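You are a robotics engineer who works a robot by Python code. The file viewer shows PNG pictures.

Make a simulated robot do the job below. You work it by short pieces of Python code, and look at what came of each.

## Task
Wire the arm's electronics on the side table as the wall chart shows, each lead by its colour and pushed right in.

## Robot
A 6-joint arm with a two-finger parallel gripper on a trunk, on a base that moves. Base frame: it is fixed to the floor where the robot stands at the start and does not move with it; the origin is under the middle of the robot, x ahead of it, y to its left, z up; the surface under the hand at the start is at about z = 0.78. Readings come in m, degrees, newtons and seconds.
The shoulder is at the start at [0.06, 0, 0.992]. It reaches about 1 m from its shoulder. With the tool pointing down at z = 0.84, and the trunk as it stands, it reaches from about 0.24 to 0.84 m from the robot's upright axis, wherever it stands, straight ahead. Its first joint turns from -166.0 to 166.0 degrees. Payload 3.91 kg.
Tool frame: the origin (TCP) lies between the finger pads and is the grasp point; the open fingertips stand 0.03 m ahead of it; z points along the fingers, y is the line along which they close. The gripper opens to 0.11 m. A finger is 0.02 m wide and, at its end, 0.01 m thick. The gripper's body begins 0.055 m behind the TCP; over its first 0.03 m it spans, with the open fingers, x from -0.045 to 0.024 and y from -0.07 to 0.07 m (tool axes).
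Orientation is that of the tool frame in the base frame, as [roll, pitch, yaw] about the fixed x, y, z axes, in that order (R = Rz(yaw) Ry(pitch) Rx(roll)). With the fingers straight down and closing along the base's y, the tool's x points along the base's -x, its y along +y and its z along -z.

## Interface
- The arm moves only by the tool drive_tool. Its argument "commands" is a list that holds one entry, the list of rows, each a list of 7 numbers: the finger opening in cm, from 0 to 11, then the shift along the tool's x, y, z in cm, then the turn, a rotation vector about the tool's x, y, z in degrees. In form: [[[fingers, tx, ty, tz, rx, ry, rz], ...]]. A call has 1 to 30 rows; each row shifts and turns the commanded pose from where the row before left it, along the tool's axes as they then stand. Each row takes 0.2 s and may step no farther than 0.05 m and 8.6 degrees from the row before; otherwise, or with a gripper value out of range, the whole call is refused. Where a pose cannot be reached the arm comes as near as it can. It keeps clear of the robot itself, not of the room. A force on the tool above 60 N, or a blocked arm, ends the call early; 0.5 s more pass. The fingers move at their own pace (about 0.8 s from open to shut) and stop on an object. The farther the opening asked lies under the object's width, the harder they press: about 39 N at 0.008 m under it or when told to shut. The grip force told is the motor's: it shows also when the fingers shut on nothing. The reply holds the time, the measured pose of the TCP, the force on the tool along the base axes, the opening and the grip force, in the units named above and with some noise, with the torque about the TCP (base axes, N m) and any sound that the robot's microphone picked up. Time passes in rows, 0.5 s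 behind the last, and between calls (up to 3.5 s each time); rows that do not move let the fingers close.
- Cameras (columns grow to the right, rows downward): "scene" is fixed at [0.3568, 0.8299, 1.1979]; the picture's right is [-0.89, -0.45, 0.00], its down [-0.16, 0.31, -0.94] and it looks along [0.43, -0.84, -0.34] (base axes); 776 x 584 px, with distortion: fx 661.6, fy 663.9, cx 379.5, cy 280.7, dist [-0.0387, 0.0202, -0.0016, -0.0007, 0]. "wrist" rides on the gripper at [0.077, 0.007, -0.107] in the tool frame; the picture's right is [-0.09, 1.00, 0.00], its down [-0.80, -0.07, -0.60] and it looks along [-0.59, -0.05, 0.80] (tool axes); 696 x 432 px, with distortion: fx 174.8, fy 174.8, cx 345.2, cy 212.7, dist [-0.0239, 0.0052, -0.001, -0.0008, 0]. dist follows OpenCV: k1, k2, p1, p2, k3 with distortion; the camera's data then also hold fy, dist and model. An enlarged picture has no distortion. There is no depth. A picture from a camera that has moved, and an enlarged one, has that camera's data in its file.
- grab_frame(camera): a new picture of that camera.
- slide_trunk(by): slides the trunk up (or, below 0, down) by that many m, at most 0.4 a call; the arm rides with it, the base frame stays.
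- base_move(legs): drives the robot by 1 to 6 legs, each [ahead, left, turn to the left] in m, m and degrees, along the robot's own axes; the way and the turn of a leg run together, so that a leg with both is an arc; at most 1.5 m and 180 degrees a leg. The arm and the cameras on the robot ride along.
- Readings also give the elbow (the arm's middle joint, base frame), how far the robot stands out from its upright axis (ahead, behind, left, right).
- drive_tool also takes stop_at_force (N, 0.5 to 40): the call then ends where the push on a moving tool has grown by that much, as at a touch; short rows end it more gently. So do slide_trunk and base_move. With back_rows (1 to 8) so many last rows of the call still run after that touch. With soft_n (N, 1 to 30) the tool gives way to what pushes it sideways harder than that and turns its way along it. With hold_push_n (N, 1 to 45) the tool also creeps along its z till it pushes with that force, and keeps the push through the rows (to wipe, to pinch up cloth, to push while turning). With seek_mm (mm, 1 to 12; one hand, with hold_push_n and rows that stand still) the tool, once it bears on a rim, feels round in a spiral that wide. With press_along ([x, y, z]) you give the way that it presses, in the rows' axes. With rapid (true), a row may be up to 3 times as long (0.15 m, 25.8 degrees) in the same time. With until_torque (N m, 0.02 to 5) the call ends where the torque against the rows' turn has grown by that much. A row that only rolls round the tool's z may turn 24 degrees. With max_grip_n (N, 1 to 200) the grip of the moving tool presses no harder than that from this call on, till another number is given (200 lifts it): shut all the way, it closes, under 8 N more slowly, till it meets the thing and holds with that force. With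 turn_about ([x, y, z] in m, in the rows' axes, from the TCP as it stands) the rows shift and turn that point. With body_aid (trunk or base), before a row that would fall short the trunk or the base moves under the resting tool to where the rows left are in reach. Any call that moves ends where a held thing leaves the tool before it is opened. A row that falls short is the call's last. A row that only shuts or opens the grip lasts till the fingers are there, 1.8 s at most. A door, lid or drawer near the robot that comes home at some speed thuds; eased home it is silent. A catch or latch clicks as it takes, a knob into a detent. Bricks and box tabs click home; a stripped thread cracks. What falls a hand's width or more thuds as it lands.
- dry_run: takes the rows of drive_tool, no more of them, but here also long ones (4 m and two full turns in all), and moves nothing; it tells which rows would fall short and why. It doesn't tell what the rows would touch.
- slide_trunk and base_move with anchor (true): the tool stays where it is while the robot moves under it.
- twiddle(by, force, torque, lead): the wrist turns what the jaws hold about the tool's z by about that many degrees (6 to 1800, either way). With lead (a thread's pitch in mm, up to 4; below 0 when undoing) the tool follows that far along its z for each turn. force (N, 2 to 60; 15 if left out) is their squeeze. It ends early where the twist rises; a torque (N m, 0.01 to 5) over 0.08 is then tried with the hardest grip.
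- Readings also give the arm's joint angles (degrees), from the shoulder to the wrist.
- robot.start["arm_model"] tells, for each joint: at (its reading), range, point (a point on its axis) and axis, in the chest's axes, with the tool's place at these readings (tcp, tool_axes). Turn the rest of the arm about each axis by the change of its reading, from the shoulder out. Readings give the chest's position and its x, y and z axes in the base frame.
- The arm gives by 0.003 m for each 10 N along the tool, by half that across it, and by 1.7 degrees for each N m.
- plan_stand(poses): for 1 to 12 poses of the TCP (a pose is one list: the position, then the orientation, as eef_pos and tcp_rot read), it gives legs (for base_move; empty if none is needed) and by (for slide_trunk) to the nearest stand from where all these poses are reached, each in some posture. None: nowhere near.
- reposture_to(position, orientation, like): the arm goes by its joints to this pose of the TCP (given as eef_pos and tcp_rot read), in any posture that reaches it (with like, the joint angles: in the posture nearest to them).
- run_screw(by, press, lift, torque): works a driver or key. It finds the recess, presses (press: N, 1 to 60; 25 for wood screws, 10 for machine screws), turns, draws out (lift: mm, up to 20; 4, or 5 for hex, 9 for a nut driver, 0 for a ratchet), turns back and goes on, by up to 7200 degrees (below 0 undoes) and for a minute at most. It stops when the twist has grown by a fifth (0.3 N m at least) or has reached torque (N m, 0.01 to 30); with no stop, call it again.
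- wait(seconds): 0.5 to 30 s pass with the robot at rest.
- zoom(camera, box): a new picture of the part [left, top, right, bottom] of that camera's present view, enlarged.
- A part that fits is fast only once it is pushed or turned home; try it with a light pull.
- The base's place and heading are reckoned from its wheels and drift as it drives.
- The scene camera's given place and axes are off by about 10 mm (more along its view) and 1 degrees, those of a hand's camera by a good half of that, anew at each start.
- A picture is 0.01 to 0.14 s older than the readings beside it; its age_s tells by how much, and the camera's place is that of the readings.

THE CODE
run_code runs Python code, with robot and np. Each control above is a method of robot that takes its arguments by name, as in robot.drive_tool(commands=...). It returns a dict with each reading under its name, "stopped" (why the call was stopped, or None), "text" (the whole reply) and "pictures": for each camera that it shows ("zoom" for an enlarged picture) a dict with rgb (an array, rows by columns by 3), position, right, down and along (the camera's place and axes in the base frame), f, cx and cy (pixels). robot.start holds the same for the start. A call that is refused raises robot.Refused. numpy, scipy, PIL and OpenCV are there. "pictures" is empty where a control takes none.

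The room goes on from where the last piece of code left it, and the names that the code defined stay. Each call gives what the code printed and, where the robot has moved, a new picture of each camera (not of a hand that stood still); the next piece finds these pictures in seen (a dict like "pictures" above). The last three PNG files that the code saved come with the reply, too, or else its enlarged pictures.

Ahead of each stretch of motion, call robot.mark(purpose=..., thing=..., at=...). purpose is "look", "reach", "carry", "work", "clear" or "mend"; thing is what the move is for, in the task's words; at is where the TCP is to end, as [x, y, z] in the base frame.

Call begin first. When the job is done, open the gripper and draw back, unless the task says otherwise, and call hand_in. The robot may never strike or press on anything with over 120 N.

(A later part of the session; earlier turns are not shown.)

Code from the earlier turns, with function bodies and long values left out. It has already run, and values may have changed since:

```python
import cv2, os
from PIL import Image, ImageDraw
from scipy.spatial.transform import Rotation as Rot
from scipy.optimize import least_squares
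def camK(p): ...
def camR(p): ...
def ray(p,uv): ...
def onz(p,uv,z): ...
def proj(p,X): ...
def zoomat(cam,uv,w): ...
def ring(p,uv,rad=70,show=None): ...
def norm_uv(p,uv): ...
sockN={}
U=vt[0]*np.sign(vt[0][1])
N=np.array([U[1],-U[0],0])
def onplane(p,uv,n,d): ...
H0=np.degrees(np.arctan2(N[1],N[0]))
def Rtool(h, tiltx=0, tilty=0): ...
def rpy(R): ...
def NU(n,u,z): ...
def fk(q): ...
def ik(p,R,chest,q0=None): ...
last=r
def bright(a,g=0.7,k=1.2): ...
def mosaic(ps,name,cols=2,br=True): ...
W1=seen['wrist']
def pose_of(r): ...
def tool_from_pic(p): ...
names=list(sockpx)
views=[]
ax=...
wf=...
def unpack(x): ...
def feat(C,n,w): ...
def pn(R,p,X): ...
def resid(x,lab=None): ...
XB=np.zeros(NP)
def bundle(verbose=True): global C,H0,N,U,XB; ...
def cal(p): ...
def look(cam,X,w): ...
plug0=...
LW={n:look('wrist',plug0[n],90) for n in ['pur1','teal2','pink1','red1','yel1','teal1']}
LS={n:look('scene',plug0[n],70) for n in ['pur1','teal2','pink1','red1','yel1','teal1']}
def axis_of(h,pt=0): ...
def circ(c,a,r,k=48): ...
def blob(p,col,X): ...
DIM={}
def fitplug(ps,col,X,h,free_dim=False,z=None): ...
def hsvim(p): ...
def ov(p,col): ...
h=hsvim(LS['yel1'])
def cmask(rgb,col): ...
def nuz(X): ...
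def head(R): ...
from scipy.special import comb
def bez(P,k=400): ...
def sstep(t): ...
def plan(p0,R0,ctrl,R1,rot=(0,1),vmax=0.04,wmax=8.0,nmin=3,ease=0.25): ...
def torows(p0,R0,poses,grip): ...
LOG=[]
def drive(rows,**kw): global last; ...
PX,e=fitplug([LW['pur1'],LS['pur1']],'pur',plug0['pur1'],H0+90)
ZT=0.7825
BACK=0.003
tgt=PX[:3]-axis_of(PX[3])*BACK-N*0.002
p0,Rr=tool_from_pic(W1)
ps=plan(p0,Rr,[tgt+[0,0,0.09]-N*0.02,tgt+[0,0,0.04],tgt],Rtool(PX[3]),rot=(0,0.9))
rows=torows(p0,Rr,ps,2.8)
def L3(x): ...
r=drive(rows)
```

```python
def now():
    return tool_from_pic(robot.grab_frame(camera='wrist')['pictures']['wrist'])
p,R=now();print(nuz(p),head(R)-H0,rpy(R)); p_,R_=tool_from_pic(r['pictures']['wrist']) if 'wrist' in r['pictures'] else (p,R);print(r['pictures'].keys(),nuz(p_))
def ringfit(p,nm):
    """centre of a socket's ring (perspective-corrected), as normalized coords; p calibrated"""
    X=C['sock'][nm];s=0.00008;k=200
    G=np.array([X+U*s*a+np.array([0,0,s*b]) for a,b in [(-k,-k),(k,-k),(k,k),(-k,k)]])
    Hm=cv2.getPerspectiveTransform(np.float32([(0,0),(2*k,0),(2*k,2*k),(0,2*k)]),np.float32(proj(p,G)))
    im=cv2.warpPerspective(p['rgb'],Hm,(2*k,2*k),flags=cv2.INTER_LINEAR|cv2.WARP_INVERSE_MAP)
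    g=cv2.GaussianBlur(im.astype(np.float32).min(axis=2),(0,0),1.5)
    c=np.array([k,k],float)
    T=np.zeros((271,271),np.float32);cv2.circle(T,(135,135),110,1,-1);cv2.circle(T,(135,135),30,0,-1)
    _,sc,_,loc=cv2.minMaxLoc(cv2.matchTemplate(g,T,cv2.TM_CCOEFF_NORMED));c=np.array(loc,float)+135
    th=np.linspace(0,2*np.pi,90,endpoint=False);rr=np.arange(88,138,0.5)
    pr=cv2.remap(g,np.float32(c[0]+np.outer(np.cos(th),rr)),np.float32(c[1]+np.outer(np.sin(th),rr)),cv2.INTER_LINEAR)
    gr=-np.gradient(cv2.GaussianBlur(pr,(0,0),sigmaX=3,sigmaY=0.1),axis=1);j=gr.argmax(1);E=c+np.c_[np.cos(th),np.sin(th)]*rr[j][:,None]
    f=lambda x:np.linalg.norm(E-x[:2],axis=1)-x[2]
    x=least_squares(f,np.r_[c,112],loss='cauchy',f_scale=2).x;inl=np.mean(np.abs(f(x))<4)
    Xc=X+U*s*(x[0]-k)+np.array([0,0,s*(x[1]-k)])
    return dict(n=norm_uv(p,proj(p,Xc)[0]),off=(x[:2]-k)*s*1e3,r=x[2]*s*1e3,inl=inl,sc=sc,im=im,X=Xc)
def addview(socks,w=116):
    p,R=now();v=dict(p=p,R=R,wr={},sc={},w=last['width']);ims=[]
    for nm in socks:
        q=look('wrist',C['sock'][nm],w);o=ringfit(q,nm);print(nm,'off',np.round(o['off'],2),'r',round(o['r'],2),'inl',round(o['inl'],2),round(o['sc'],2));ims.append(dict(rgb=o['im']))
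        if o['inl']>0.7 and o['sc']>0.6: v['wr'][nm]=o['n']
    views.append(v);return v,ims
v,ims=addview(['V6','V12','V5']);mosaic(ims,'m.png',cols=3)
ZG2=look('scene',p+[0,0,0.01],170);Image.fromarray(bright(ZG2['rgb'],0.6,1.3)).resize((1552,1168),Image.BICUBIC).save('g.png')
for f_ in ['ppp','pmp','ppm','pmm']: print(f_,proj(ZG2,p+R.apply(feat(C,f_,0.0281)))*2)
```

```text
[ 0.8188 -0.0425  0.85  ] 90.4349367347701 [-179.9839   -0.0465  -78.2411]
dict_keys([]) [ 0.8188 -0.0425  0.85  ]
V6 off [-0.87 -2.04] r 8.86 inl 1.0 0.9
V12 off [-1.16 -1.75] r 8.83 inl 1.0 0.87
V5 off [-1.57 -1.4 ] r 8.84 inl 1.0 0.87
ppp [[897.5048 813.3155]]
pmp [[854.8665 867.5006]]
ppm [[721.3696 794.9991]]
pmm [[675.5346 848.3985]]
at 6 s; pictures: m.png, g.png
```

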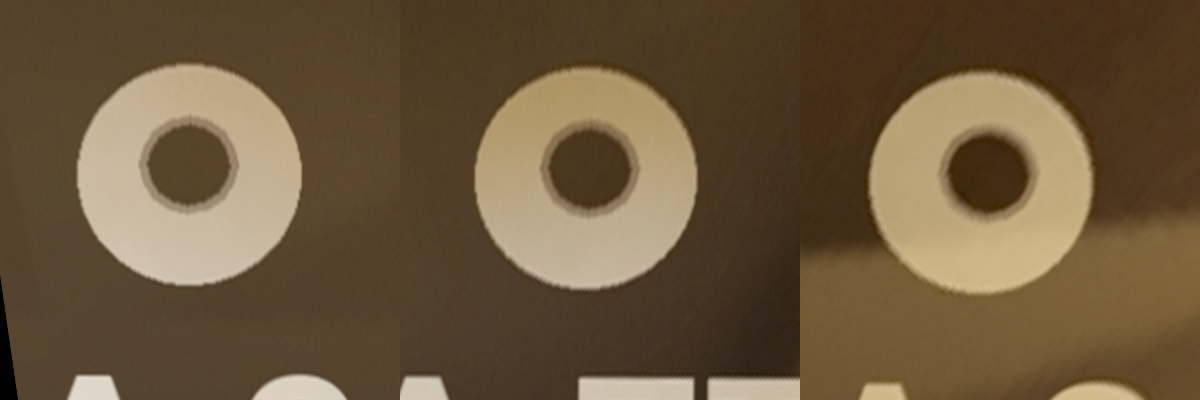

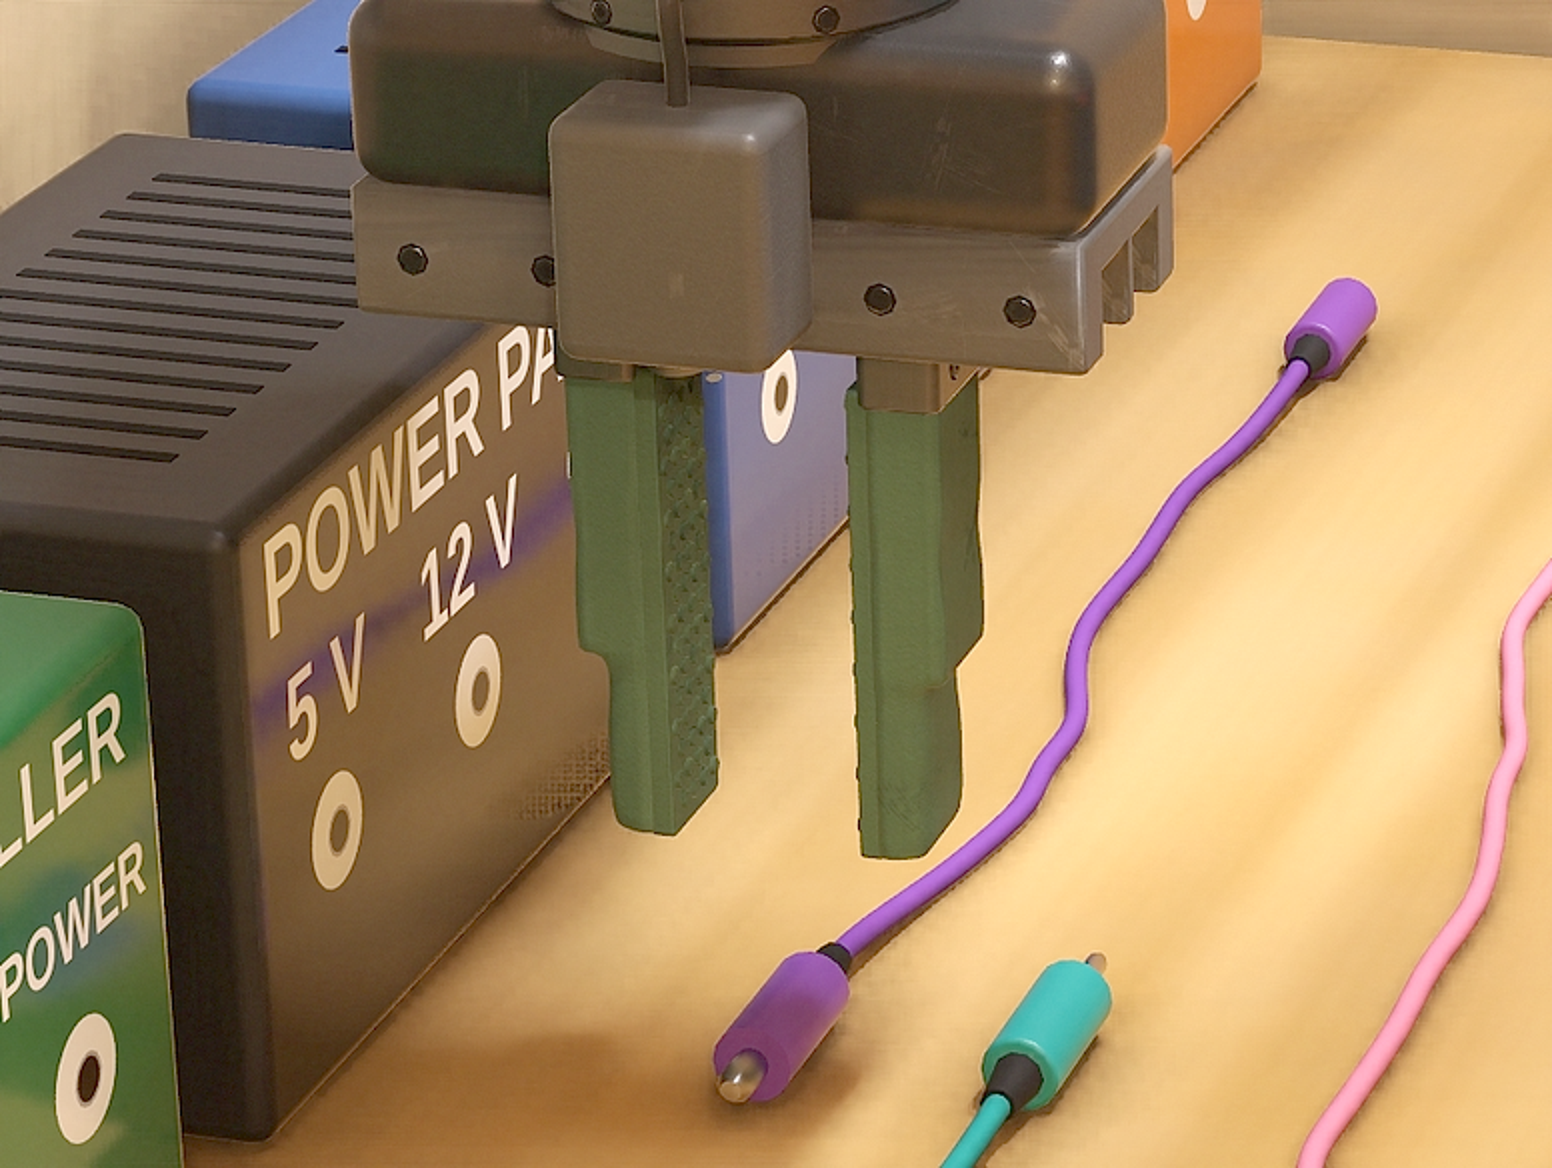

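```python
for n,uv in dict(b1=(1019,312),b2=(880,299),b4=(412,259),pmm=(675,836),ppm=(718,782),pmp=(860,856)).items():
    v['sc'][n]=norm_uv(ZG2,(np.array(uv)+.5)/2-.5)
def plugray(q,n):
    x,e=fitplug([q],n[:3],plug0[n],H0+(90 if n[-1]=='1' else -90),z=0.7885);print(n,nuz(x[:3]),round(x[3]-H0,1),round(e,2));return norm_uv(q,proj(q,x[:3])[0])
tie=['pur1','teal2','pink1','red1','yel1','teal1']
tieS={n:plugray(LS[n],n) for n in tie}
views[0]['tie']={n:plugray(LW[n],n) for n in tie}
LW2={n:look('wrist',plug0[n],116) for n in ['pur1','teal2','red1']}
v['tie']={n:plugray(q,n) for n,q in LW2.items()}
def feat(C,n,w):
    if n[0]=='p': return np.array([C['hw']*(1 if n[1]=='p' else -1),w/2*(1 if n[2]=='p' else -1),C['tip']])
    if n[0]=='b': return np.array(C['feat']['s'+n[1]])*[-1,1,1]
    return np.array(C['feat'][n])
NP=37+13
def resid(x,lab=None):
    C=unpack(x);r=[x[0:3]/0.012,x[3:6]/0.018,x[6:9]/0.005,x[9:12]/0.009,[x[34]/0.001,x[35]/0.0005,x[36]/0.0005,x[27]/0.001]]
    T={n:np.array([plug0[n][0]+x[38+2*i],plug0[n][1]+x[39+2*i],0.7885+x[37]]) for i,n in enumerate(tie)}
    def add(l,e):
        r.append(e)
        if lab is not None: lab.append((l,np.round(e,1)))
    sM=C['sR'].as_matrix()
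    def pm(M,p,X): c=(X-p)@M;return c[:2]/c[2]
    for n in names: add('S'+n,(pm(sM,C['sp'],C['sock'][n])-sockN[n])/0.00015)
    for n in tie: add('S'+n,(pm(sM,C['sp'],T[n])-tieS[n])/0.0004)
    for n,o in wf.items(): add('wf'+n,(pn(C['cR'],C['ct'],feat(C,n,0.11))-o)/0.003)
    for i,v in enumerate(views):
        e=x[NP+6*i:NP+6*i+6];r.append(e[:3]/0.0005);r.append(e[3:]/0.0012)
        p=v['p']+e[:3];R=Rot.from_rotvec(e[3:])*v['R']
        cM=(R*C['cR']).as_matrix();cp=p+R.apply(C['ct'])
        for n,o in v['wr'].items(): add(f'{i}w'+n,(pm(cM,cp,C['sock'][n])-o)/0.0008)
        for n,o in v.get('tie',{}).items(): add(f'{i}w'+n,(pm(cM,cp,T[n])-o)/0.0015)
        for n,o in v['sc'].items(): add(f'{i}s'+n,(pm(sM,C['sp'],p+R.apply(feat(C,n,v['w'])))-o)/0.0005)
    return np.concatenate(r)
XB=np.r_[XB[:37],np.zeros(13)]
bundle();print('plug z',0.7885+XB[37])
```

```text
pur1 [ 0.8204 -0.0416  0.7885] 90.6 0.21
teal2 [ 0.7807 -0.0479  0.7885] -88.9 0.37
pink1 [0.7313 0.1129 0.7885] 92.4 0.1
red1 [ 0.6642 -0.0547  0.7885] 90.0 0.2
yel1 [0.6386 0.0676 0.7885] 87.9 0.17
teal1 [0.781  0.2712 0.7885] 90.6 0.15
pur1 [ 0.8203 -0.0412  0.7885] 90.4 0.24
teal2 [ 0.7808 -0.0479  0.7885] -89.4 0.53
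pink1 [0.7314 0.1126 0.7885] 91.7 0.2
red1 [ 0.6648 -0.0559  0.7885] 89.7 0.19
yel1 [0.6391 0.0661 0.7885] 87.4 0.5
teal1 [0.781  0.2716 0.7885] 88.5 0.61
pur1 [ 0.8204 -0.0423  0.7885] 90.5 0.71
teal2 [ 0.7814 -0.0486  0.7885] -89.1 0.64
red1 [ 0.6666 -0.0576  0.7885] 91.1 0.42
cost 18.0 big [('wfpmp', array([-1.2, -2.2]))]
scene [13.491  -9.344  -0.8288] [ 0.1904 -0.1973 -0.1744] sd [1.9196 1.8094 1.2544]
wrist [ 1.4526  4.9561 -6.3516] [-0.0071 -0.1854 -0.633 ] sd [0.368  0.2182 0.6439] [0.0613 0.0956 0.1195]
h,d,z 11.37876772141925 0.882795668216671 0.8200423096533419 sd 0.13170783491266913 [0.4428 0.7   ] hw,tip 0.009842784953205213 0.030061207776360593
{'OUT': 0.2789, 'GLOVE': 0.17, 'ALINK': 0.1155, 'APOW': 0.0611, 'V5': -0.0232, 'V12': -0.0777, 'V6': -0.1321, 'SPOW': -0.2163, 'SLINK': -0.269, 'BASE': -0.3225, 'CLAW': -0.3751, 'IN': -0.4842} [1.9341 1.8909 1.8847 1.8912 1.9157 1.9466 2.0053 2.1318 2.1843 2.2735 2.3733 2.6183]
{'s1': [np.float64(0.023440663497318937), np.float64(0.045434103941216976), np.float64(-0.0631858499881004)], 's2': [np.float64(0.023440663497318937), np.float64(0.0249512827361719), np.float64(-0.0631858499881004)], 's3': [np.float64(0.023440663497318937), np.float64(-0.0249512827361719), np.float64(-0.0631858499881004)], 's4': [np.float64(0.023440663497318937), np.float64(-0.045434103941216976), np.float64(-0.0631858499881004)], 'led': array([ 0.0247,  0.0064, -0.0868])}
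[[ 0.4708  0.135  -0.3864 -1.0093 -0.0638  0.0866]
 [-0.4942 -0.1188  0.3878 -0.1972  0.1795  0.2957]]
plug z 0.7866960850400319
at 6 s; pictures: 064_zoom.png, 066_zoom.png, 068_zoom.png
```

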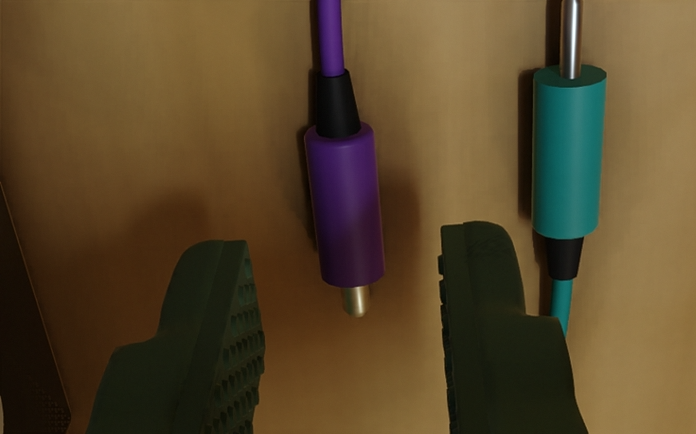

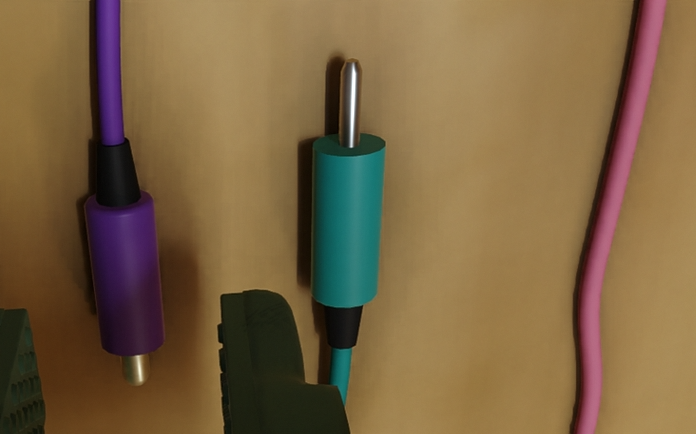

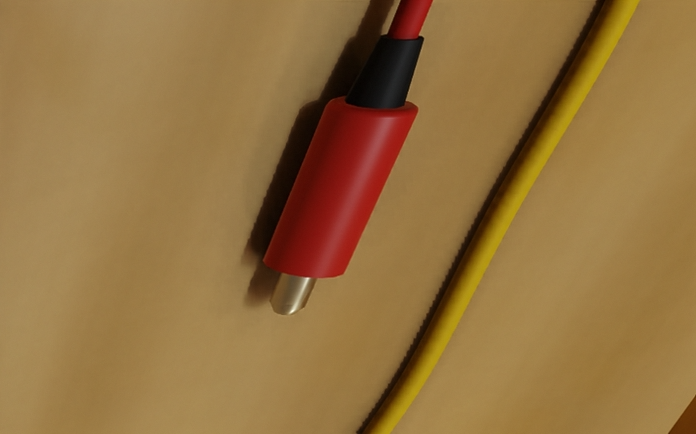

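```python
ZT=0.7803;ZP=ZT+0.006
def measure(n,X,h,cams=('wrist','scene'),z=None):
    qs=[look(c,X,116 if c=='wrist' else 90) for c in cams]
    x,e=fitplug(qs,n[:3],X,h,z=z if len(cams)>1 else ZP)
    print(n,nuz(x[:3]),'h',round(x[3]-H0,1),'rms',round(e,2));return x,qs
PX,qs=measure('pur1',PX[:3],PX[3])
tgt=PX[:3]-axis_of(PX[3])*BACK-N*0.001;tgt[2]=ZT+0.0315
p,R=now()
ps=plan(p,R,[tgt],Rtool(PX[3]),vmax=0.02)
robot.mark(purpose='reach',thing='purple lead',at=L3(tgt))
r=drive(torows(p,R,ps,2.8));print('aim',nuz(tgt))
p,R=now();print(nuz(p))
mosaic([look('scene',PX[:3],70),look('wrist',PX[:3],116)],'m.png')
```

```text
pur1 [ 0.8202 -0.0427  0.7865] h 91.0 rms 0.45
t 7.6 rows 5 nuz [ 0.8188 -0.0478  0.811 ] h 90.92 tilt [-0.3  0.1] Fnuz [-0.3  0.2 -0.7] w 0.0281 0.0 stop None
aim [ 0.8192 -0.0457  0.8118]
[ 0.8177 -0.0483  0.8107]
at 8 s; pictures: scene, wrist, m.png
```

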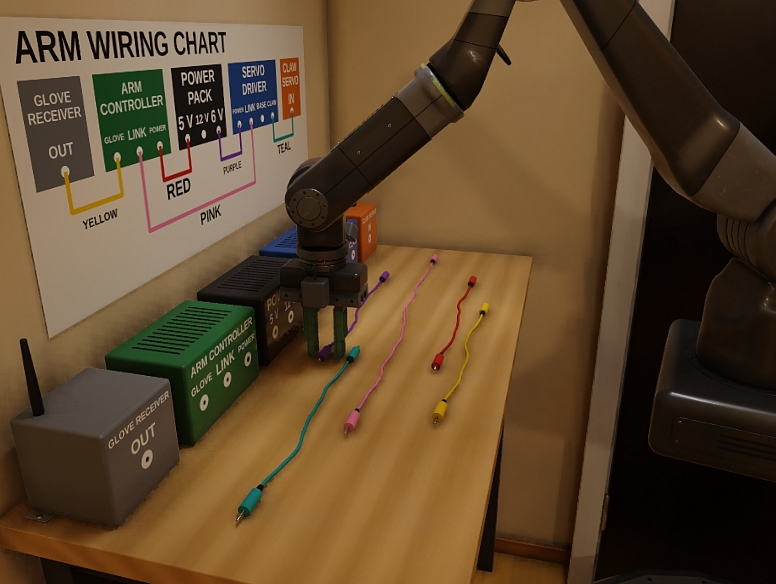

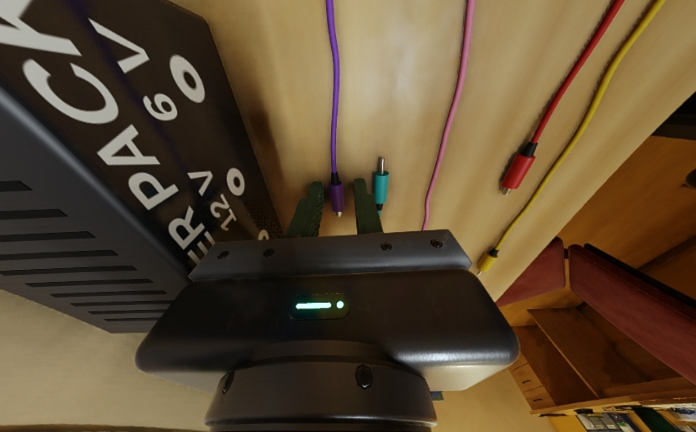

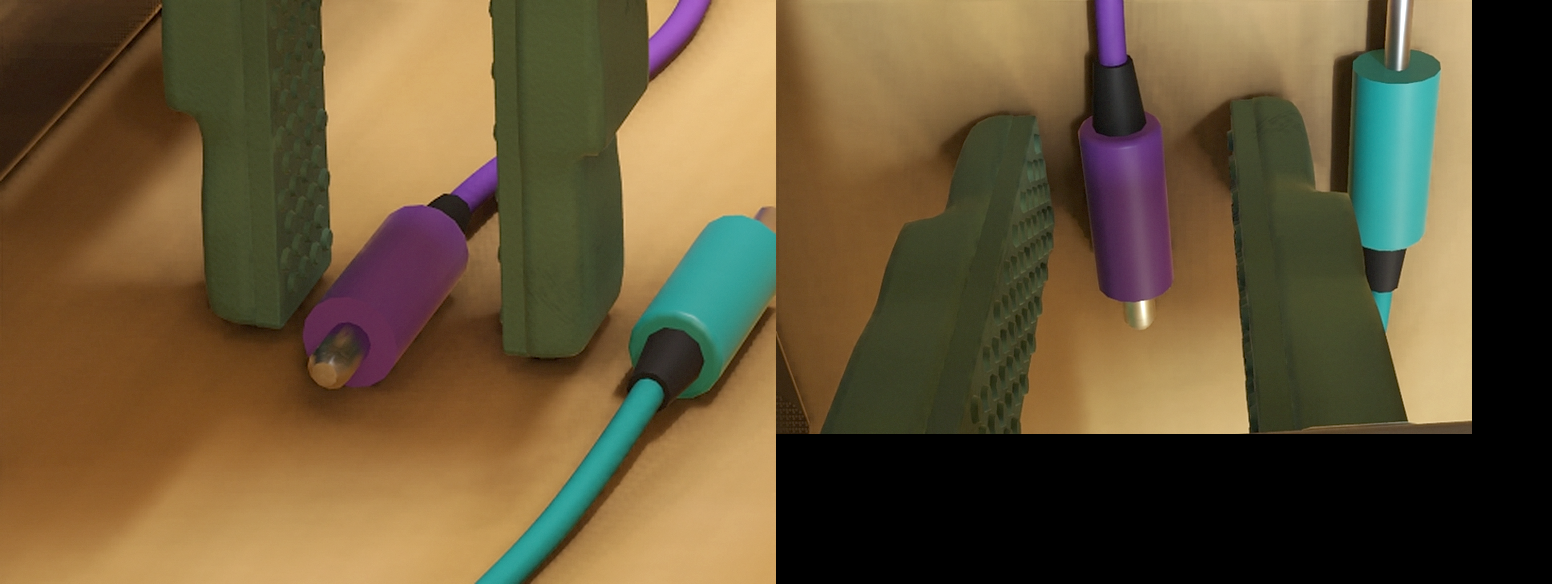

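```python
v,ims=addview(['V6','V12'])
p,R=now();INH=R.inv().apply(PX[:3]-p);INH[1]=0;print(INH)
r=drive([[0,0,0,0,0,0,0]])
def prepose(sock,col,INH,gap=0.005):
    Rg=Rtool(H0);tip=INH+[-DIM[col][1]/2-DIM[col][2],0,0]
    return C['sock'][sock]-N*gap-Rg.apply(tip),Rg
if 0.007<r['width']<0.014:
    pg,Rg=prepose('V6','pur',INH);p,R=now()
    ps=plan(p,R,[p+[0,0,0.045],pg-N*0.05+[0,0,0.012],pg-N*0.025,pg],Rg,rot=(0.08,0.92))
    robot.mark(purpose='carry',thing='purple lead',at=L3(pg))
    r=drive(torows(p,R,ps,0));print('aim',nuz(pg))
    p,R=now();print(nuz(p))
    X=C['sock']['V6']-N*0.015;QS=look('scene',X,65);QW=look('wrist',X,80);mosaic([QS,QW],'m.png')
```

```text
V6 off [-1.45 -2.17] r 9.04 inl 1.0 0.87
V12 off [-1.12 -2.2 ] r 9.02 inl 1.0 0.88
[-0.0056  0.      0.0241]
t 8.4 rows 1 nuz [ 0.8188 -0.0476  0.8115] h 90.92 tilt [-0.3  0.2] Fnuz [ 0.7 -0.   0.2] w 0.0105 39.4 stop None
t 11.9 rows 15 nuz [ 0.847  -0.1311  0.8447] h 0.22 tilt [-0.1 -0.2] Fnuz [ 0.5 -0.3  0.5] w 0.0105 38.8 stop None
aim [ 0.8487 -0.1321  0.8441]
[ 0.8482 -0.1304  0.8438]
at 12 s; pictures: scene, wrist, m.png
```

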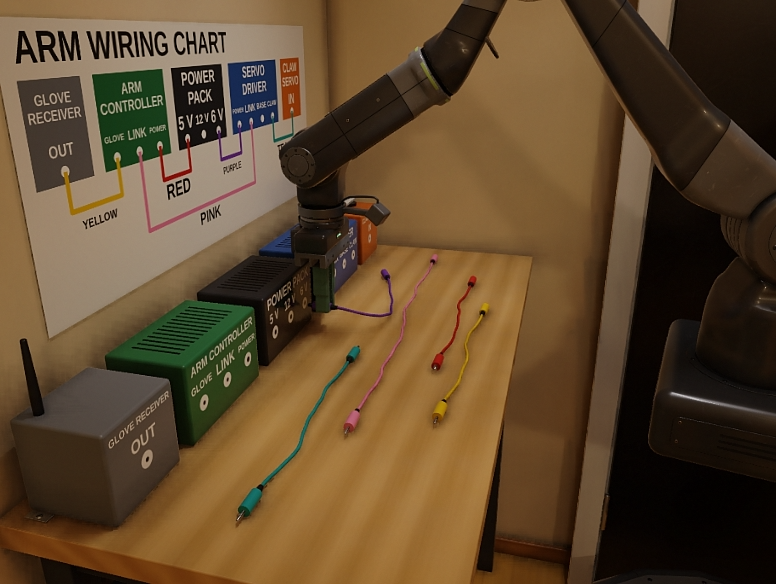

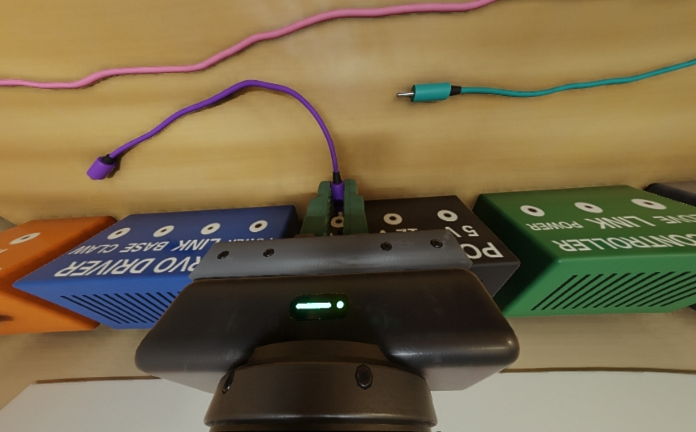

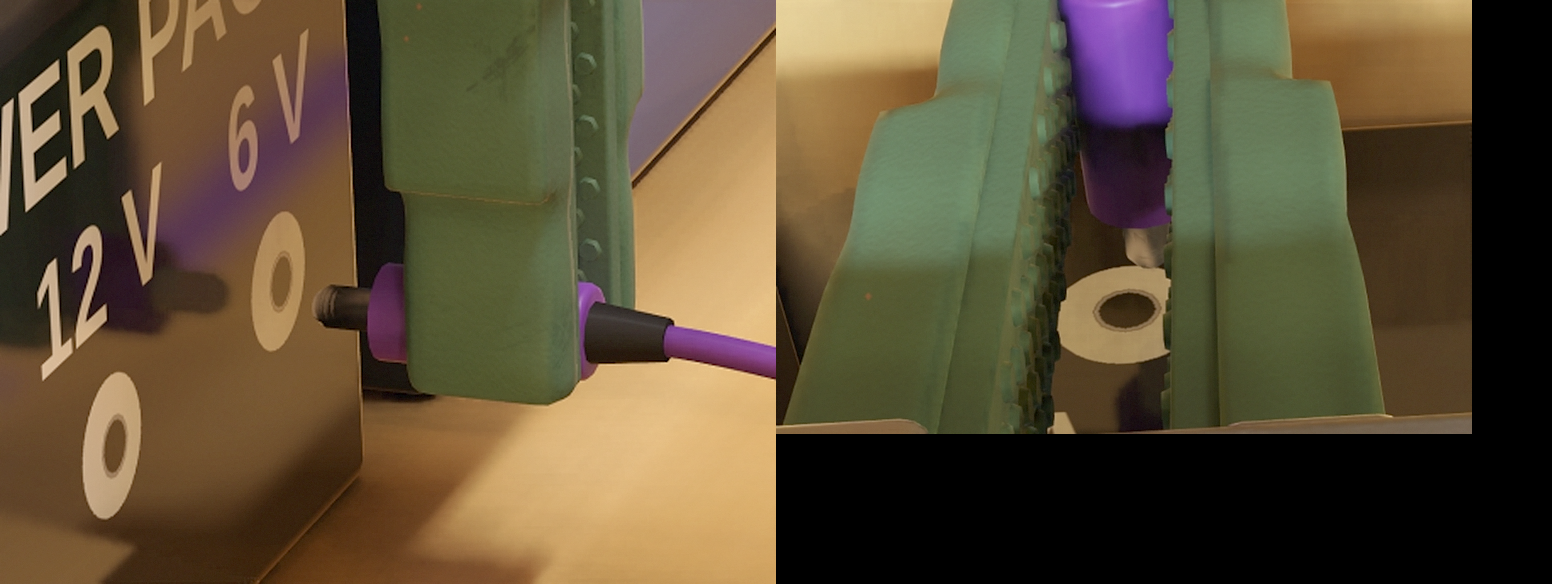

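```python
v,ims=addview(['GLOVE','ALINK','APOW','V5','V12','V6','SPOW','SLINK','BASE','CLAW','IN'])
def screws(v,which=('s1','s2','s3','s4')):
    p,R=v['p'],v['R'];q=look('scene',p+R.apply([0.023,0,-0.063]),110);g=cv2.GaussianBlur(q['rgb'].astype(np.float32).mean(2),(0,0),1);im=bright(q['rgb'],.6,1.3)
    for n in which:
        X=p+R.apply(feat(C,n,0));uv=proj(q,X)[0];E=proj(q,circ(X,R.apply([1,0,0]),0.0026))-uv
        k=int(np.abs(E).max())+5;T=np.ones((2*k+1,2*k+1),np.float32);cv2.fillPoly(T,[np.int32((E+k)*16)],0,shift=4)
        x0,y0=int(uv[0])-k-14,int(uv[1])-k-14
        M=cv2.matchTemplate(g[y0:y0+2*k+29,x0:x0+2*k+29],T,cv2.TM_CCOEFF_NORMED);_,sc,_,loc=cv2.minMaxLoc(M);c=np.array([x0+k+loc[0],y0+k+loc[1]],float)
        print(n,np.round(c-uv,1),round(sc,2),end='; ');cv2.drawMarker(im,(int(c[0]),int(c[1])),(255,0,0),cv2.MARKER_CROSS,8)
        if sc>0.6: v['sc'][n]=norm_uv(q,c)
    print();return im
im=screws(v);Image.fromarray(im).save('s.png')
bundle()
def vpose(i=-1):
    i%=len(views);e=XB[NP+6*i:NP+6*i+6];return views[i]['p']+e[:3],Rot.from_rotvec(e[3:])*views[i]['R']
def recal(q,cam,pose):
    q=dict(q)
    if cam=='scene': pos,R=C['sp'],C['sR']
    else: pos=pose[0]+pose[1].apply(C['ct']);R=pose[1]*C['cR']
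    M=R.as_matrix();q.update(position=pos,right=M[:,0],down=M[:,1],along=M[:,2]);return q
def profile(col):
    r,L,pl,pr=DIM[col]
    return [(L/2+pl,pr*0.55),(L/2+pl-0.0015,pr),(L/2,pr),(L/2,r),(-L/2+0.001,r),(-L/2,0.0042),(-L/2-0.012,0.0029)]
def overlay(q,col,c,a,sock=None,k=1):
    im=cv2.resize(bright(q['rgb']),None,fx=k,fy=k,interpolation=cv2.INTER_CUBIC)
    P=lambda X:np.int32(((proj(q,X)+.5)*k-.5)*16)
    for s,r in profile(col): cv2.polylines(im,[P(circ(c+a*s,a,r))],True,(0,255,255),1,cv2.LINE_AA,4)
    if sock: cv2.polylines(im,[P(circ(C['sock'][sock],N,0.009))],True,(255,0,0),1,cv2.LINE_AA,4)
    return dict(rgb=im)
p,R=vpose();c=p+R.apply(INH);a=R.apply([-1,0,0]);print(nuz(c),nuz(C['sock']['V6']))
QS=recal(look('scene',c,50),'scene',(p,R));QW=recal(look('wrist',c+N*0.003,105),'wrist',(p,R))
mosaic([overlay(QS,'pur',c,a,'V6'),overlay(QW,'pur',c,a,'V6'),dict(rgb=bright(QS['rgb'])),dict(rgb=bright(QW['rgb']))],'m.png',br=False)
```

```text
GLOVE off [-0.24 -1.18] r 8.99 inl 1.0 0.93
ALINK off [-0.28 -1.23] r 8.99 inl 1.0 0.94
APOW off [-0.33 -1.34] r 9.03 inl 1.0 0.87
V5 off [-0.57 -1.49] r 9.0 inl 1.0 0.89
V12 off [-0.84 -1.47] r 8.99 inl 1.0 0.88
V6 off [-1.06 -1.57] r 8.97 inl 0.53 0.72
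SPOW off [-1.72 -1.64] r 9.02 inl 1.0 0.84
SLINK off [-2.02 -1.72] r 9.07 inl 1.0 0.92
BASE off [-2.4  -1.76] r 9.05 inl 1.0 0.91
CLAW off [-2.81 -1.81] r 9.09 inl 1.0 0.89
IN off [-3.83 -1.9 ] r 9.05 inl 1.0 0.91
s1 [-6.9 -1.2] 0.75; s2 [-6.8 -1.8] 0.66; s3 [-7.1 -2.3] 0.74; s4 [-7.8 -1.9] 0.61; 
cost 24.9 big [('wfpmp', array([-1.5, -2.3]))]
scene [13.1747 -7.2317 -0.317 ] [ 0.1865 -0.1832 -0.2605] sd [1.6647 1.5763 1.1817]
wrist [ 1.5664  5.0926 -6.8084] [-0.0055 -0.153  -0.5685] sd [0.3141 0.1941 0.6002] [0.0513 0.0851 0.1045]
h,d,z 11.28679951506432 0.8827767633624641 0.8193468061422926 sd 0.11104070222501985 [0.3203 0.6016] hw,tip 0.009828913299859401 0.030067735003398623
{'OUT': 0.2805, 'GLOVE': 0.1712, 'ALINK': 0.1166, 'APOW': 0.0621, 'V5': -0.0225, 'V12': -0.0771, 'V6': -0.1316, 'SPOW': -0.2161, 'SLINK': -0.2689, 'BASE': -0.3225, 'CLAW': -0.3752, 'IN': -0.4846} [1.6858 1.6362 1.616  1.6062 1.6079 1.6184 1.6521 1.7054 1.7524 1.8135 1.8862 2.0803]
{'s1': [np.float64(0.023271291007107342), np.float64(0.045660226959515805), np.float64(-0.06335466117186668)], 's2': [np.float64(0.023271291007107342), np.float64(0.025075390778960156), np.float64(-0.06335466117186668)], 's3': [np.float64(0.023271291007107342), np.float64(-0.025075390778960156), np.float64(-0.06335466117186668)], 's4': [np.float64(0.023271291007107342), np.float64(-0.045660226959515805), np.float64(-0.06335466117186668)], 'led': array([ 0.0246,  0.0065, -0.0871])}
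[[ 0.278  -0.193  -0.4507 -0.8457 -0.384  -0.212 ]
 [-0.6288 -0.7526 -0.2608 -0.2614  0.5795 -0.2351]
 [ 0.0684  0.7646  0.5899  0.056  -0.2028  0.0913]
 [ 0.2595  0.1936  0.1221 -0.2853  0.388   0.3517]]
[ 0.8544 -0.1288  0.8198] [ 0.8828 -0.1316  0.8193]
at 12 s; pictures: s.png, m.png
```

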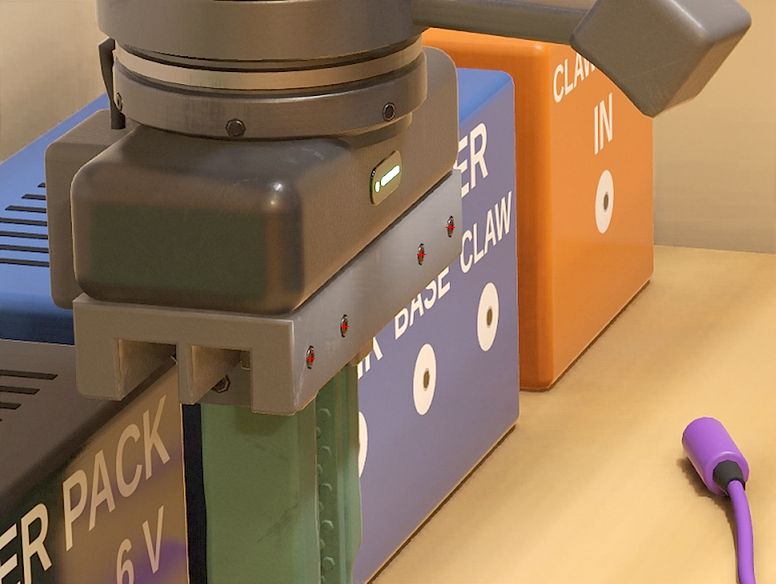

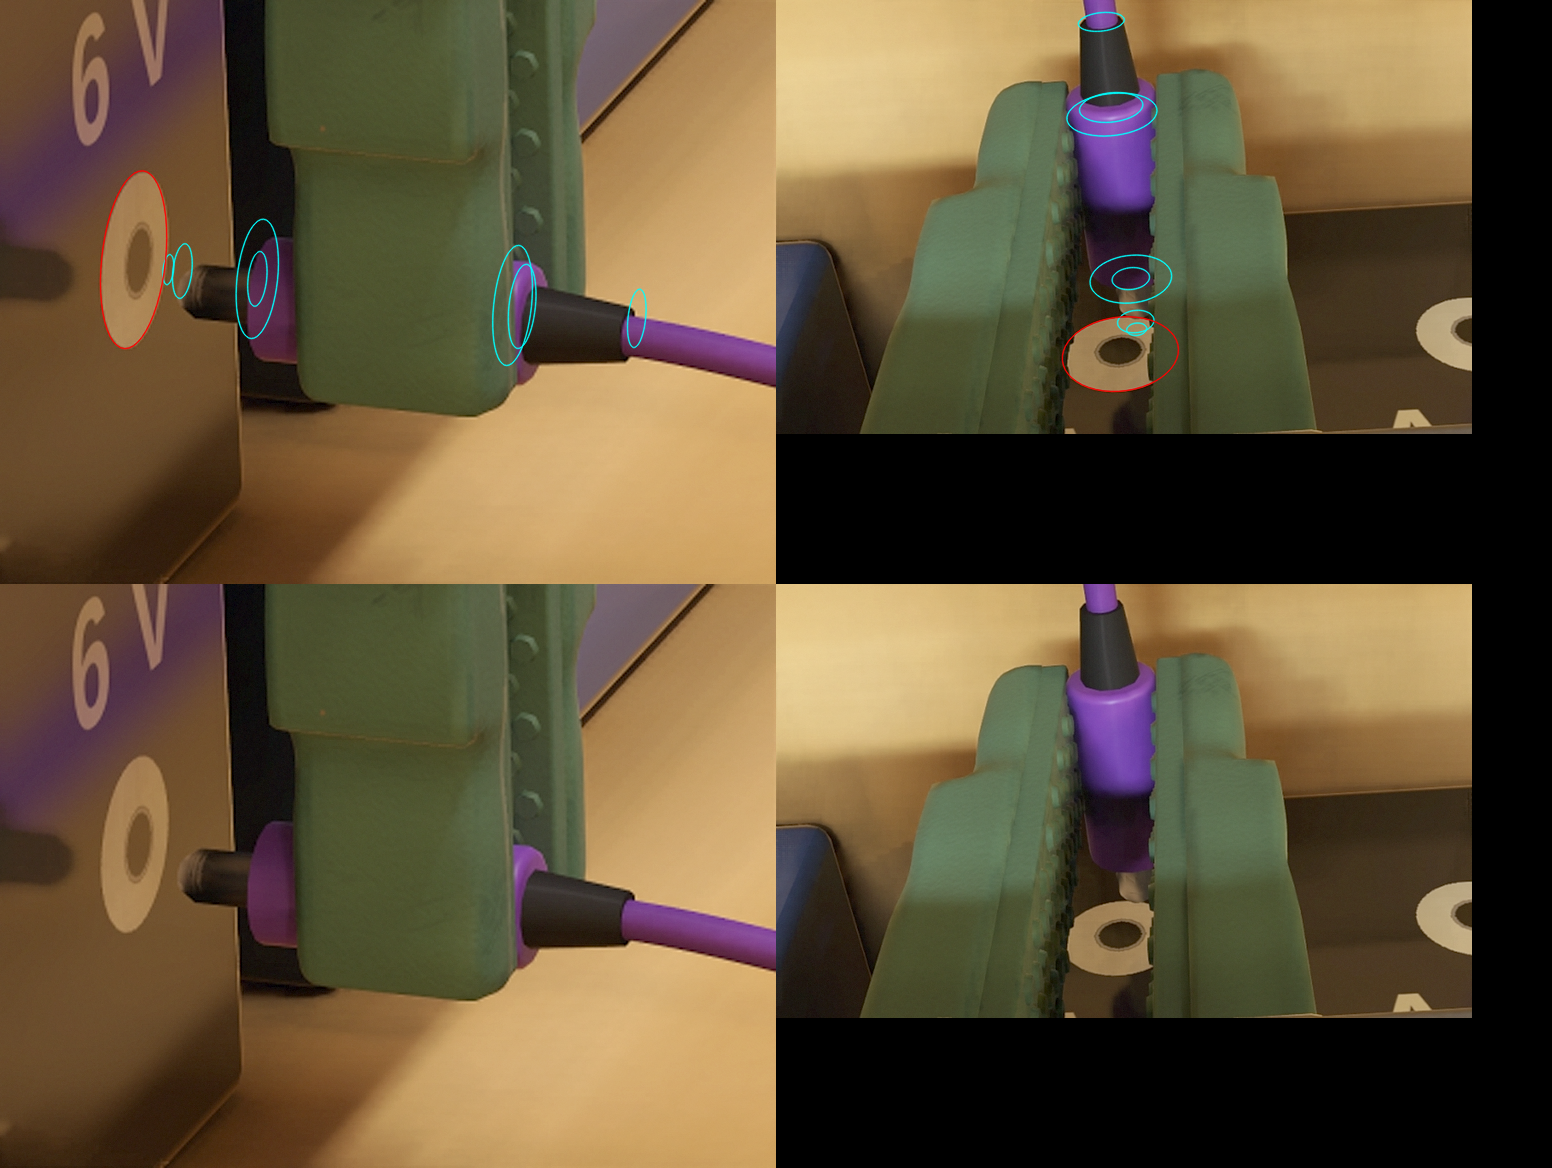

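```python
SH=dict(c0=0.0038,c1=0.0026,cl=0.0105)
def profile(col):
    r,L,pl,pr=DIM[col]
    return [(L/2+pl,pr*0.5),(L/2+pl-0.0015,pr),(L/2,pr),(L/2,r),(-L/2+0.001,r),(-L/2,SH['c0']),(-L/2-SH['cl'],SH['c1'])]
def fproj(q,X):
    c=(X-q['position'])@np.array([q['right'],q['down'],q['along']]).T;return c[:,:2]/c[:,2:]*q['f']+[q['cx'],q['cy']]
def edgepts(q,col,c,a,sh=None):
    sh=sh or SH;r,L,pl,pr=DIM[col];w=q['position']-c;e1=np.cross(a,w);e1/=np.linalg.norm(e1);e2=np.cross(e1,a) # e2 toward the camera
    P=[];T=[]
    for sg in (1,-1):
        for s in np.linspace(L/2+0.002,L/2+pl-0.002,8): P.append(c+a*s+sg*e1*pr);T.append(a)
        for s in np.linspace(-L/2+0.0015,L/2-0.0007,14): P.append(c+a*s+sg*e1*r);T.append(a)
        for t in np.linspace(0.2,0.9,8): P.append(c+a*(-L/2-sh['cl']*t)+sg*e1*(sh['c0']+(sh['c1']-sh['c0'])*t));T.append(a)
    for t in np.linspace(-1.1,1.1,7):
        d=e2*np.cos(t)+e1*np.sin(t);tt=-e2*np.sin(t)+e1*np.cos(t)
        P.append(c+a*L/2+d*r);T.append(tt)
        P.append(c-a*L/2+d*sh['c0']);T.append(tt)
    return np.array(P),np.array(T)
def hidden(q,P,pose,col,c,a,w=0.0105):
    hid=np.zeros(len(P),bool)
    if pose is not None:
        o=pose[1].inv().apply(q['position']-pose[0]);X=pose[1].inv().apply(P-pose[0]);d=o-X
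        for lo,hi in [([-0.011,w/2-0.0008,-0.06],[0.011,w/2+0.0095,0.0305]),([-0.011,-w/2-0.0095,-0.06],[0.011,-w/2+0.0008,0.0305]),([-0.011,w/2,-0.06],[0.011,w/2+0.014,0.005])]:
            t1=(np.array(lo)-X)/d;t2=(np.array(hi)-X)/d;hid|=np.maximum(np.minimum(t1,t2).max(1),0)<np.maximum(t1,t2).min(1)
    r,L=DIM[col][:2];s=(P-c)@a;d=q['position']-P;da=d@a
    for s0 in (L/2,-L/2):
        t=(s0-s)/da;Y=P+d*t[:,None]-c-a*s0;hid|=(np.abs(s)>L/2+1e-5)&(np.sign(s)==np.sign(s0))&(t>0)&(np.linalg.norm(Y,axis=1)<r+0.0005)
    return hid
def grads(q):
    f=cv2.GaussianBlur((q['rgb'].astype(np.float32)/255)**0.6,(0,0),1.3);return cv2.Sobel(f,cv2.CV_32F,1,0),cv2.Sobel(f,cv2.CV_32F,0,1)
def gsample(G,uv,nr):
    mx,my=np.float32(uv[...,0]),np.float32(uv[...,1])
    gx=cv2.remap(G[0],mx,my,cv2.INTER_LINEAR);gy=cv2.remap(G[1],mx,my,cv2.INTER_LINEAR)
    return np.linalg.norm(gx*nr[:,None,0:1]+gy*nr[:,None,1:2],axis=-1)
def heldpose(pose,x): return pose[0]+pose[1].apply(x[:3]),pose[1].apply([-np.cos(x[3])*np.cos(x[4]),np.sin(x[4]),-np.sin(x[3])])
def fitheld(qs,col,pose,inh,w=0.0105):
    Gs=[grads(q) for q in qs]
    def geo(q,x):
        c,a=heldpose(pose,x);P,T=edgepts(q,col,c,a);uv=fproj(q,P);t=fproj(q,P+T*1e-4)-uv;t/=np.linalg.norm(t,axis=1)[:,None]
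        return uv,np.c_[-t[:,1],t[:,0]],~hidden(q,P,pose,col,c,a,w)
    def score(x):
        s=0
        for q,G in zip(qs,Gs):
            uv,nr,ok=geo(q,x);s+=np.sqrt(gsample(G,uv[:,None]+nr[:,None]*np.arange(-3,4)[None,:,None],nr).max(1))[ok].mean()
        return s
    x=np.array([inh[0],0,inh[2],0,0]);g=np.arange(-0.003,0.0031,0.0006)
    x=max([x+[dx,0,dz,dp,0] for dx in g for dz in g for dp in np.radians([-4,-2,0,2,4])],key=score)
    for rng in (7,4,3):
        obs=[]
        for q,G in zip(qs,Gs):
            uv,nr,ok=geo(q,x);ds=np.arange(-rng,rng+.1,.25);gs=gsample(G,uv[:,None]+nr[:,None]*ds[None,:,None],nr);j=gs.argmax(1)
            ok&=(j>0)&(j<len(ds)-1)&(gs.max(1)>0.06);obs.append((uv+nr*ds[j][:,None],nr,ok))
        def f(x):
            c,a=heldpose(pose,x)
            return np.concatenate([((fproj(q,edgepts(q,col,c,a)[0])-o)*nr).sum(1)[ok] for q,(o,nr,ok) in zip(qs,obs)]+[[x[1]/0.0002,x[4]/0.005]])
        x=least_squares(f,x,loss='soft_l1',x_scale=[1e-3]*3+[.01,.01]).x
    print('in hand mm',np.round(x[:3]*1e3,2),'pitch,yaw',np.round(np.degrees(x[3:]),2),'pts',[int(o[2].sum()) for o in obs],'rms px',round(np.sqrt(np.mean(f(x)**2)),2))
    return x
pose=vpose();xh=fitheld([QS,QW],'pur',pose,INH);c,a=heldpose(pose,xh)
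tip=c+a*(0.014+DIM['pur'][2]);print('tip-socket',nuz(tip-C['sock']['V6'])*1e3,'axis deg',np.degrees([a@U,a[2]]))
mosaic([overlay(QS,'pur',c,a,'V6'),overlay(QW,'pur',c,a,'V6')],'m.png',br=False)
```

```text
in hand mm [-4.53  0.09 26.01] pitch,yaw [0.04 0.63] pts [41, 33] rms px 1.04
tip-socket [-6.   3.3 -1.3] axis deg [1.0035 0.2357]
at 12 s; pictures: m.png
```

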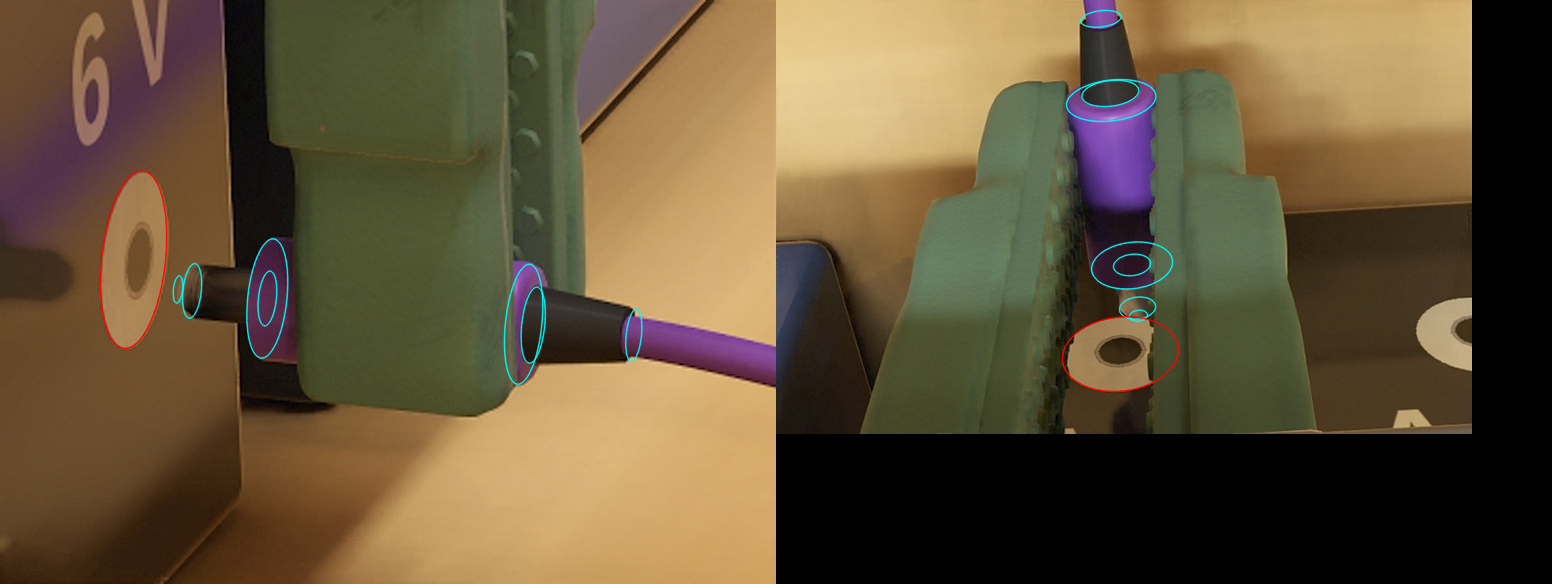

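```python
def locate(keep=False):
    base=robot.grab_frame(camera='wrist')['pictures']['wrist'];p,R=tool_from_pic(base);b=cal(base);obs={}
    for nm in names:
        X=C['sock'][nm]
        if (X-b['position'])@b['along']<0.03: continue
        uv=proj(b,X)[0]
        if not(15<uv[0]<681 and 20<uv[1]<420): continue
        o=ringfit(cal(zoomat('wrist',uv,116)),nm)
        if o['inl']>0.85 and o['sc']>0.7 and abs(o['r']-9)<0.25: obs[nm]=o['n']
    def f(e):
        pp=p+e[:3];RR=Rot.from_rotvec(e[3:])*R
        return np.concatenate([e[:3]/0.0007,e[3:]/0.0012]+[(pn(RR*C['cR'],pp+RR.apply(C['ct']),C['sock'][n])-o)/0.0006 for n,o in obs.items()])
    s=least_squares(f,np.zeros(6),x_scale=1e-3);e=s.x
    print('locate',len(obs),'cost',round(s.cost,1),'corr mm',nuz(e[:3])*1e3,end=' | ')
    if keep: views.append(dict(p=p,R=R,wr=obs,sc={},w=last['width']))
    return p+e[:3],Rot.from_rotvec(e[3:])*R
def check(sock,col,inh,keep=False):
    global pose,xh,tipoff,ax
    pose=locate(keep);c=pose[0]+pose[1].apply(inh[:3])
    ws=50*0.98/((c-C['sp'])@C['sR'].as_matrix()[:,2])
    QS=recal(look('scene',c+N*0.003,ws),'scene',pose);QW=recal(look('wrist',c+N*0.003,105),'wrist',pose)
    xh=fitheld([QS,QW],col,pose,inh,last['width']);c,ax=heldpose(pose,xh)
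    tipoff=c+ax*(0.014+DIM[col][2])-C['sock'][sock];print('tip-socket',nuz(tipoff)*1e3,'axis deg (u,z)',np.round(np.degrees([ax@U,ax[2]]),2),'shoulder gap mm',round((DIM[col][2]-tipoff@N)*1e3,2))
    mosaic([overlay(QS,col,c,ax,sock),overlay(QW,col,c,ax,sock)],'m.png',br=False)
def lineup(sock,col,gap=0.002,n=2):
    p,R=pose;tipT=R.inv().apply(tipoff+C['sock'][sock]-p)
    a=pose[1].apply([-np.cos(xh[3]),xh[4]*0.5,-np.sin(xh[3])]);R1=Rot.from_rotvec(np.cross(a,N))*R
    p1=C['sock'][sock]-N*gap-R1.apply(tipT);dv=(R.inv()*R1).as_rotvec()
    return torows(p,R,[(p+(p1-p)*f,R*Rot.from_rotvec(dv*f)) for f in np.arange(1,n+1)/n],0),p1
rows,p1=lineup('V6','pur');print(np.round(rows,3))
robot.mark(purpose='work',thing='purple lead',at=L3(p1+N*0.0115))
r=drive(rows);check('V6','pur',xh)
```

```text
Traceback (most recent call last):
  File "code21", line 31, in <module>
    rows,p1=lineup('V6','pur');print(np.round(rows,3))
            ~~~~~~^^^^^^^^^^^^
  File "code21", line 27, in lineup
    p,R=pose;tipT=R.inv().apply(tipoff+C['sock'][sock]-p)
                                ^^^^^^
NameError: name 'tipoff' is not defined
at 12 s; pictures: none, as the robot has not moved
```

```python
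check('V6','pur',xh)
rows,p1=lineup('V6','pur');print(np.round(rows,3))
robot.mark(purpose='work',thing='purple lead',at=L3(p1+N*0.0115))
r=drive(rows);check('V6','pur',xh)
```

```text
locate 10 cost 0.4 corr mm [0.3 0.1 0.1] | in hand mm [-4.52  0.1  26.  ] pitch,yaw [0.05 0.68] pts [38, 33] rms px 0.96
tip-socket [-6.   3.3 -1.3] axis deg (u,z) [1.06 0.27] shoulder gap mm 15.5
[[ 0.    -0.205 -0.149 -0.07   0.001  0.136  0.357]
 [ 0.    -0.206 -0.148 -0.071  0.001  0.136  0.357]]
t 12.5 rows 2 nuz [ 0.8537 -0.1322  0.8451] h -0.69 tilt [ 0.  -0.2] Fnuz [ 0.6  0.1 -0.2] w 0.0105 39.0 stop None
locate 10 cost 3.7 corr mm [-0.7 -0.8  0.5] | in hand mm [-4.45  0.01 26.14] pitch,yaw [-0.13  0.4 ] pts [38, 32] rms px 1.06
tip-socket [-1.9 -0.2 -0.1] axis deg (u,z) [-0.27  0.01] shoulder gap mm 11.44
at 13 s; pictures: scene, wrist, m.png
```

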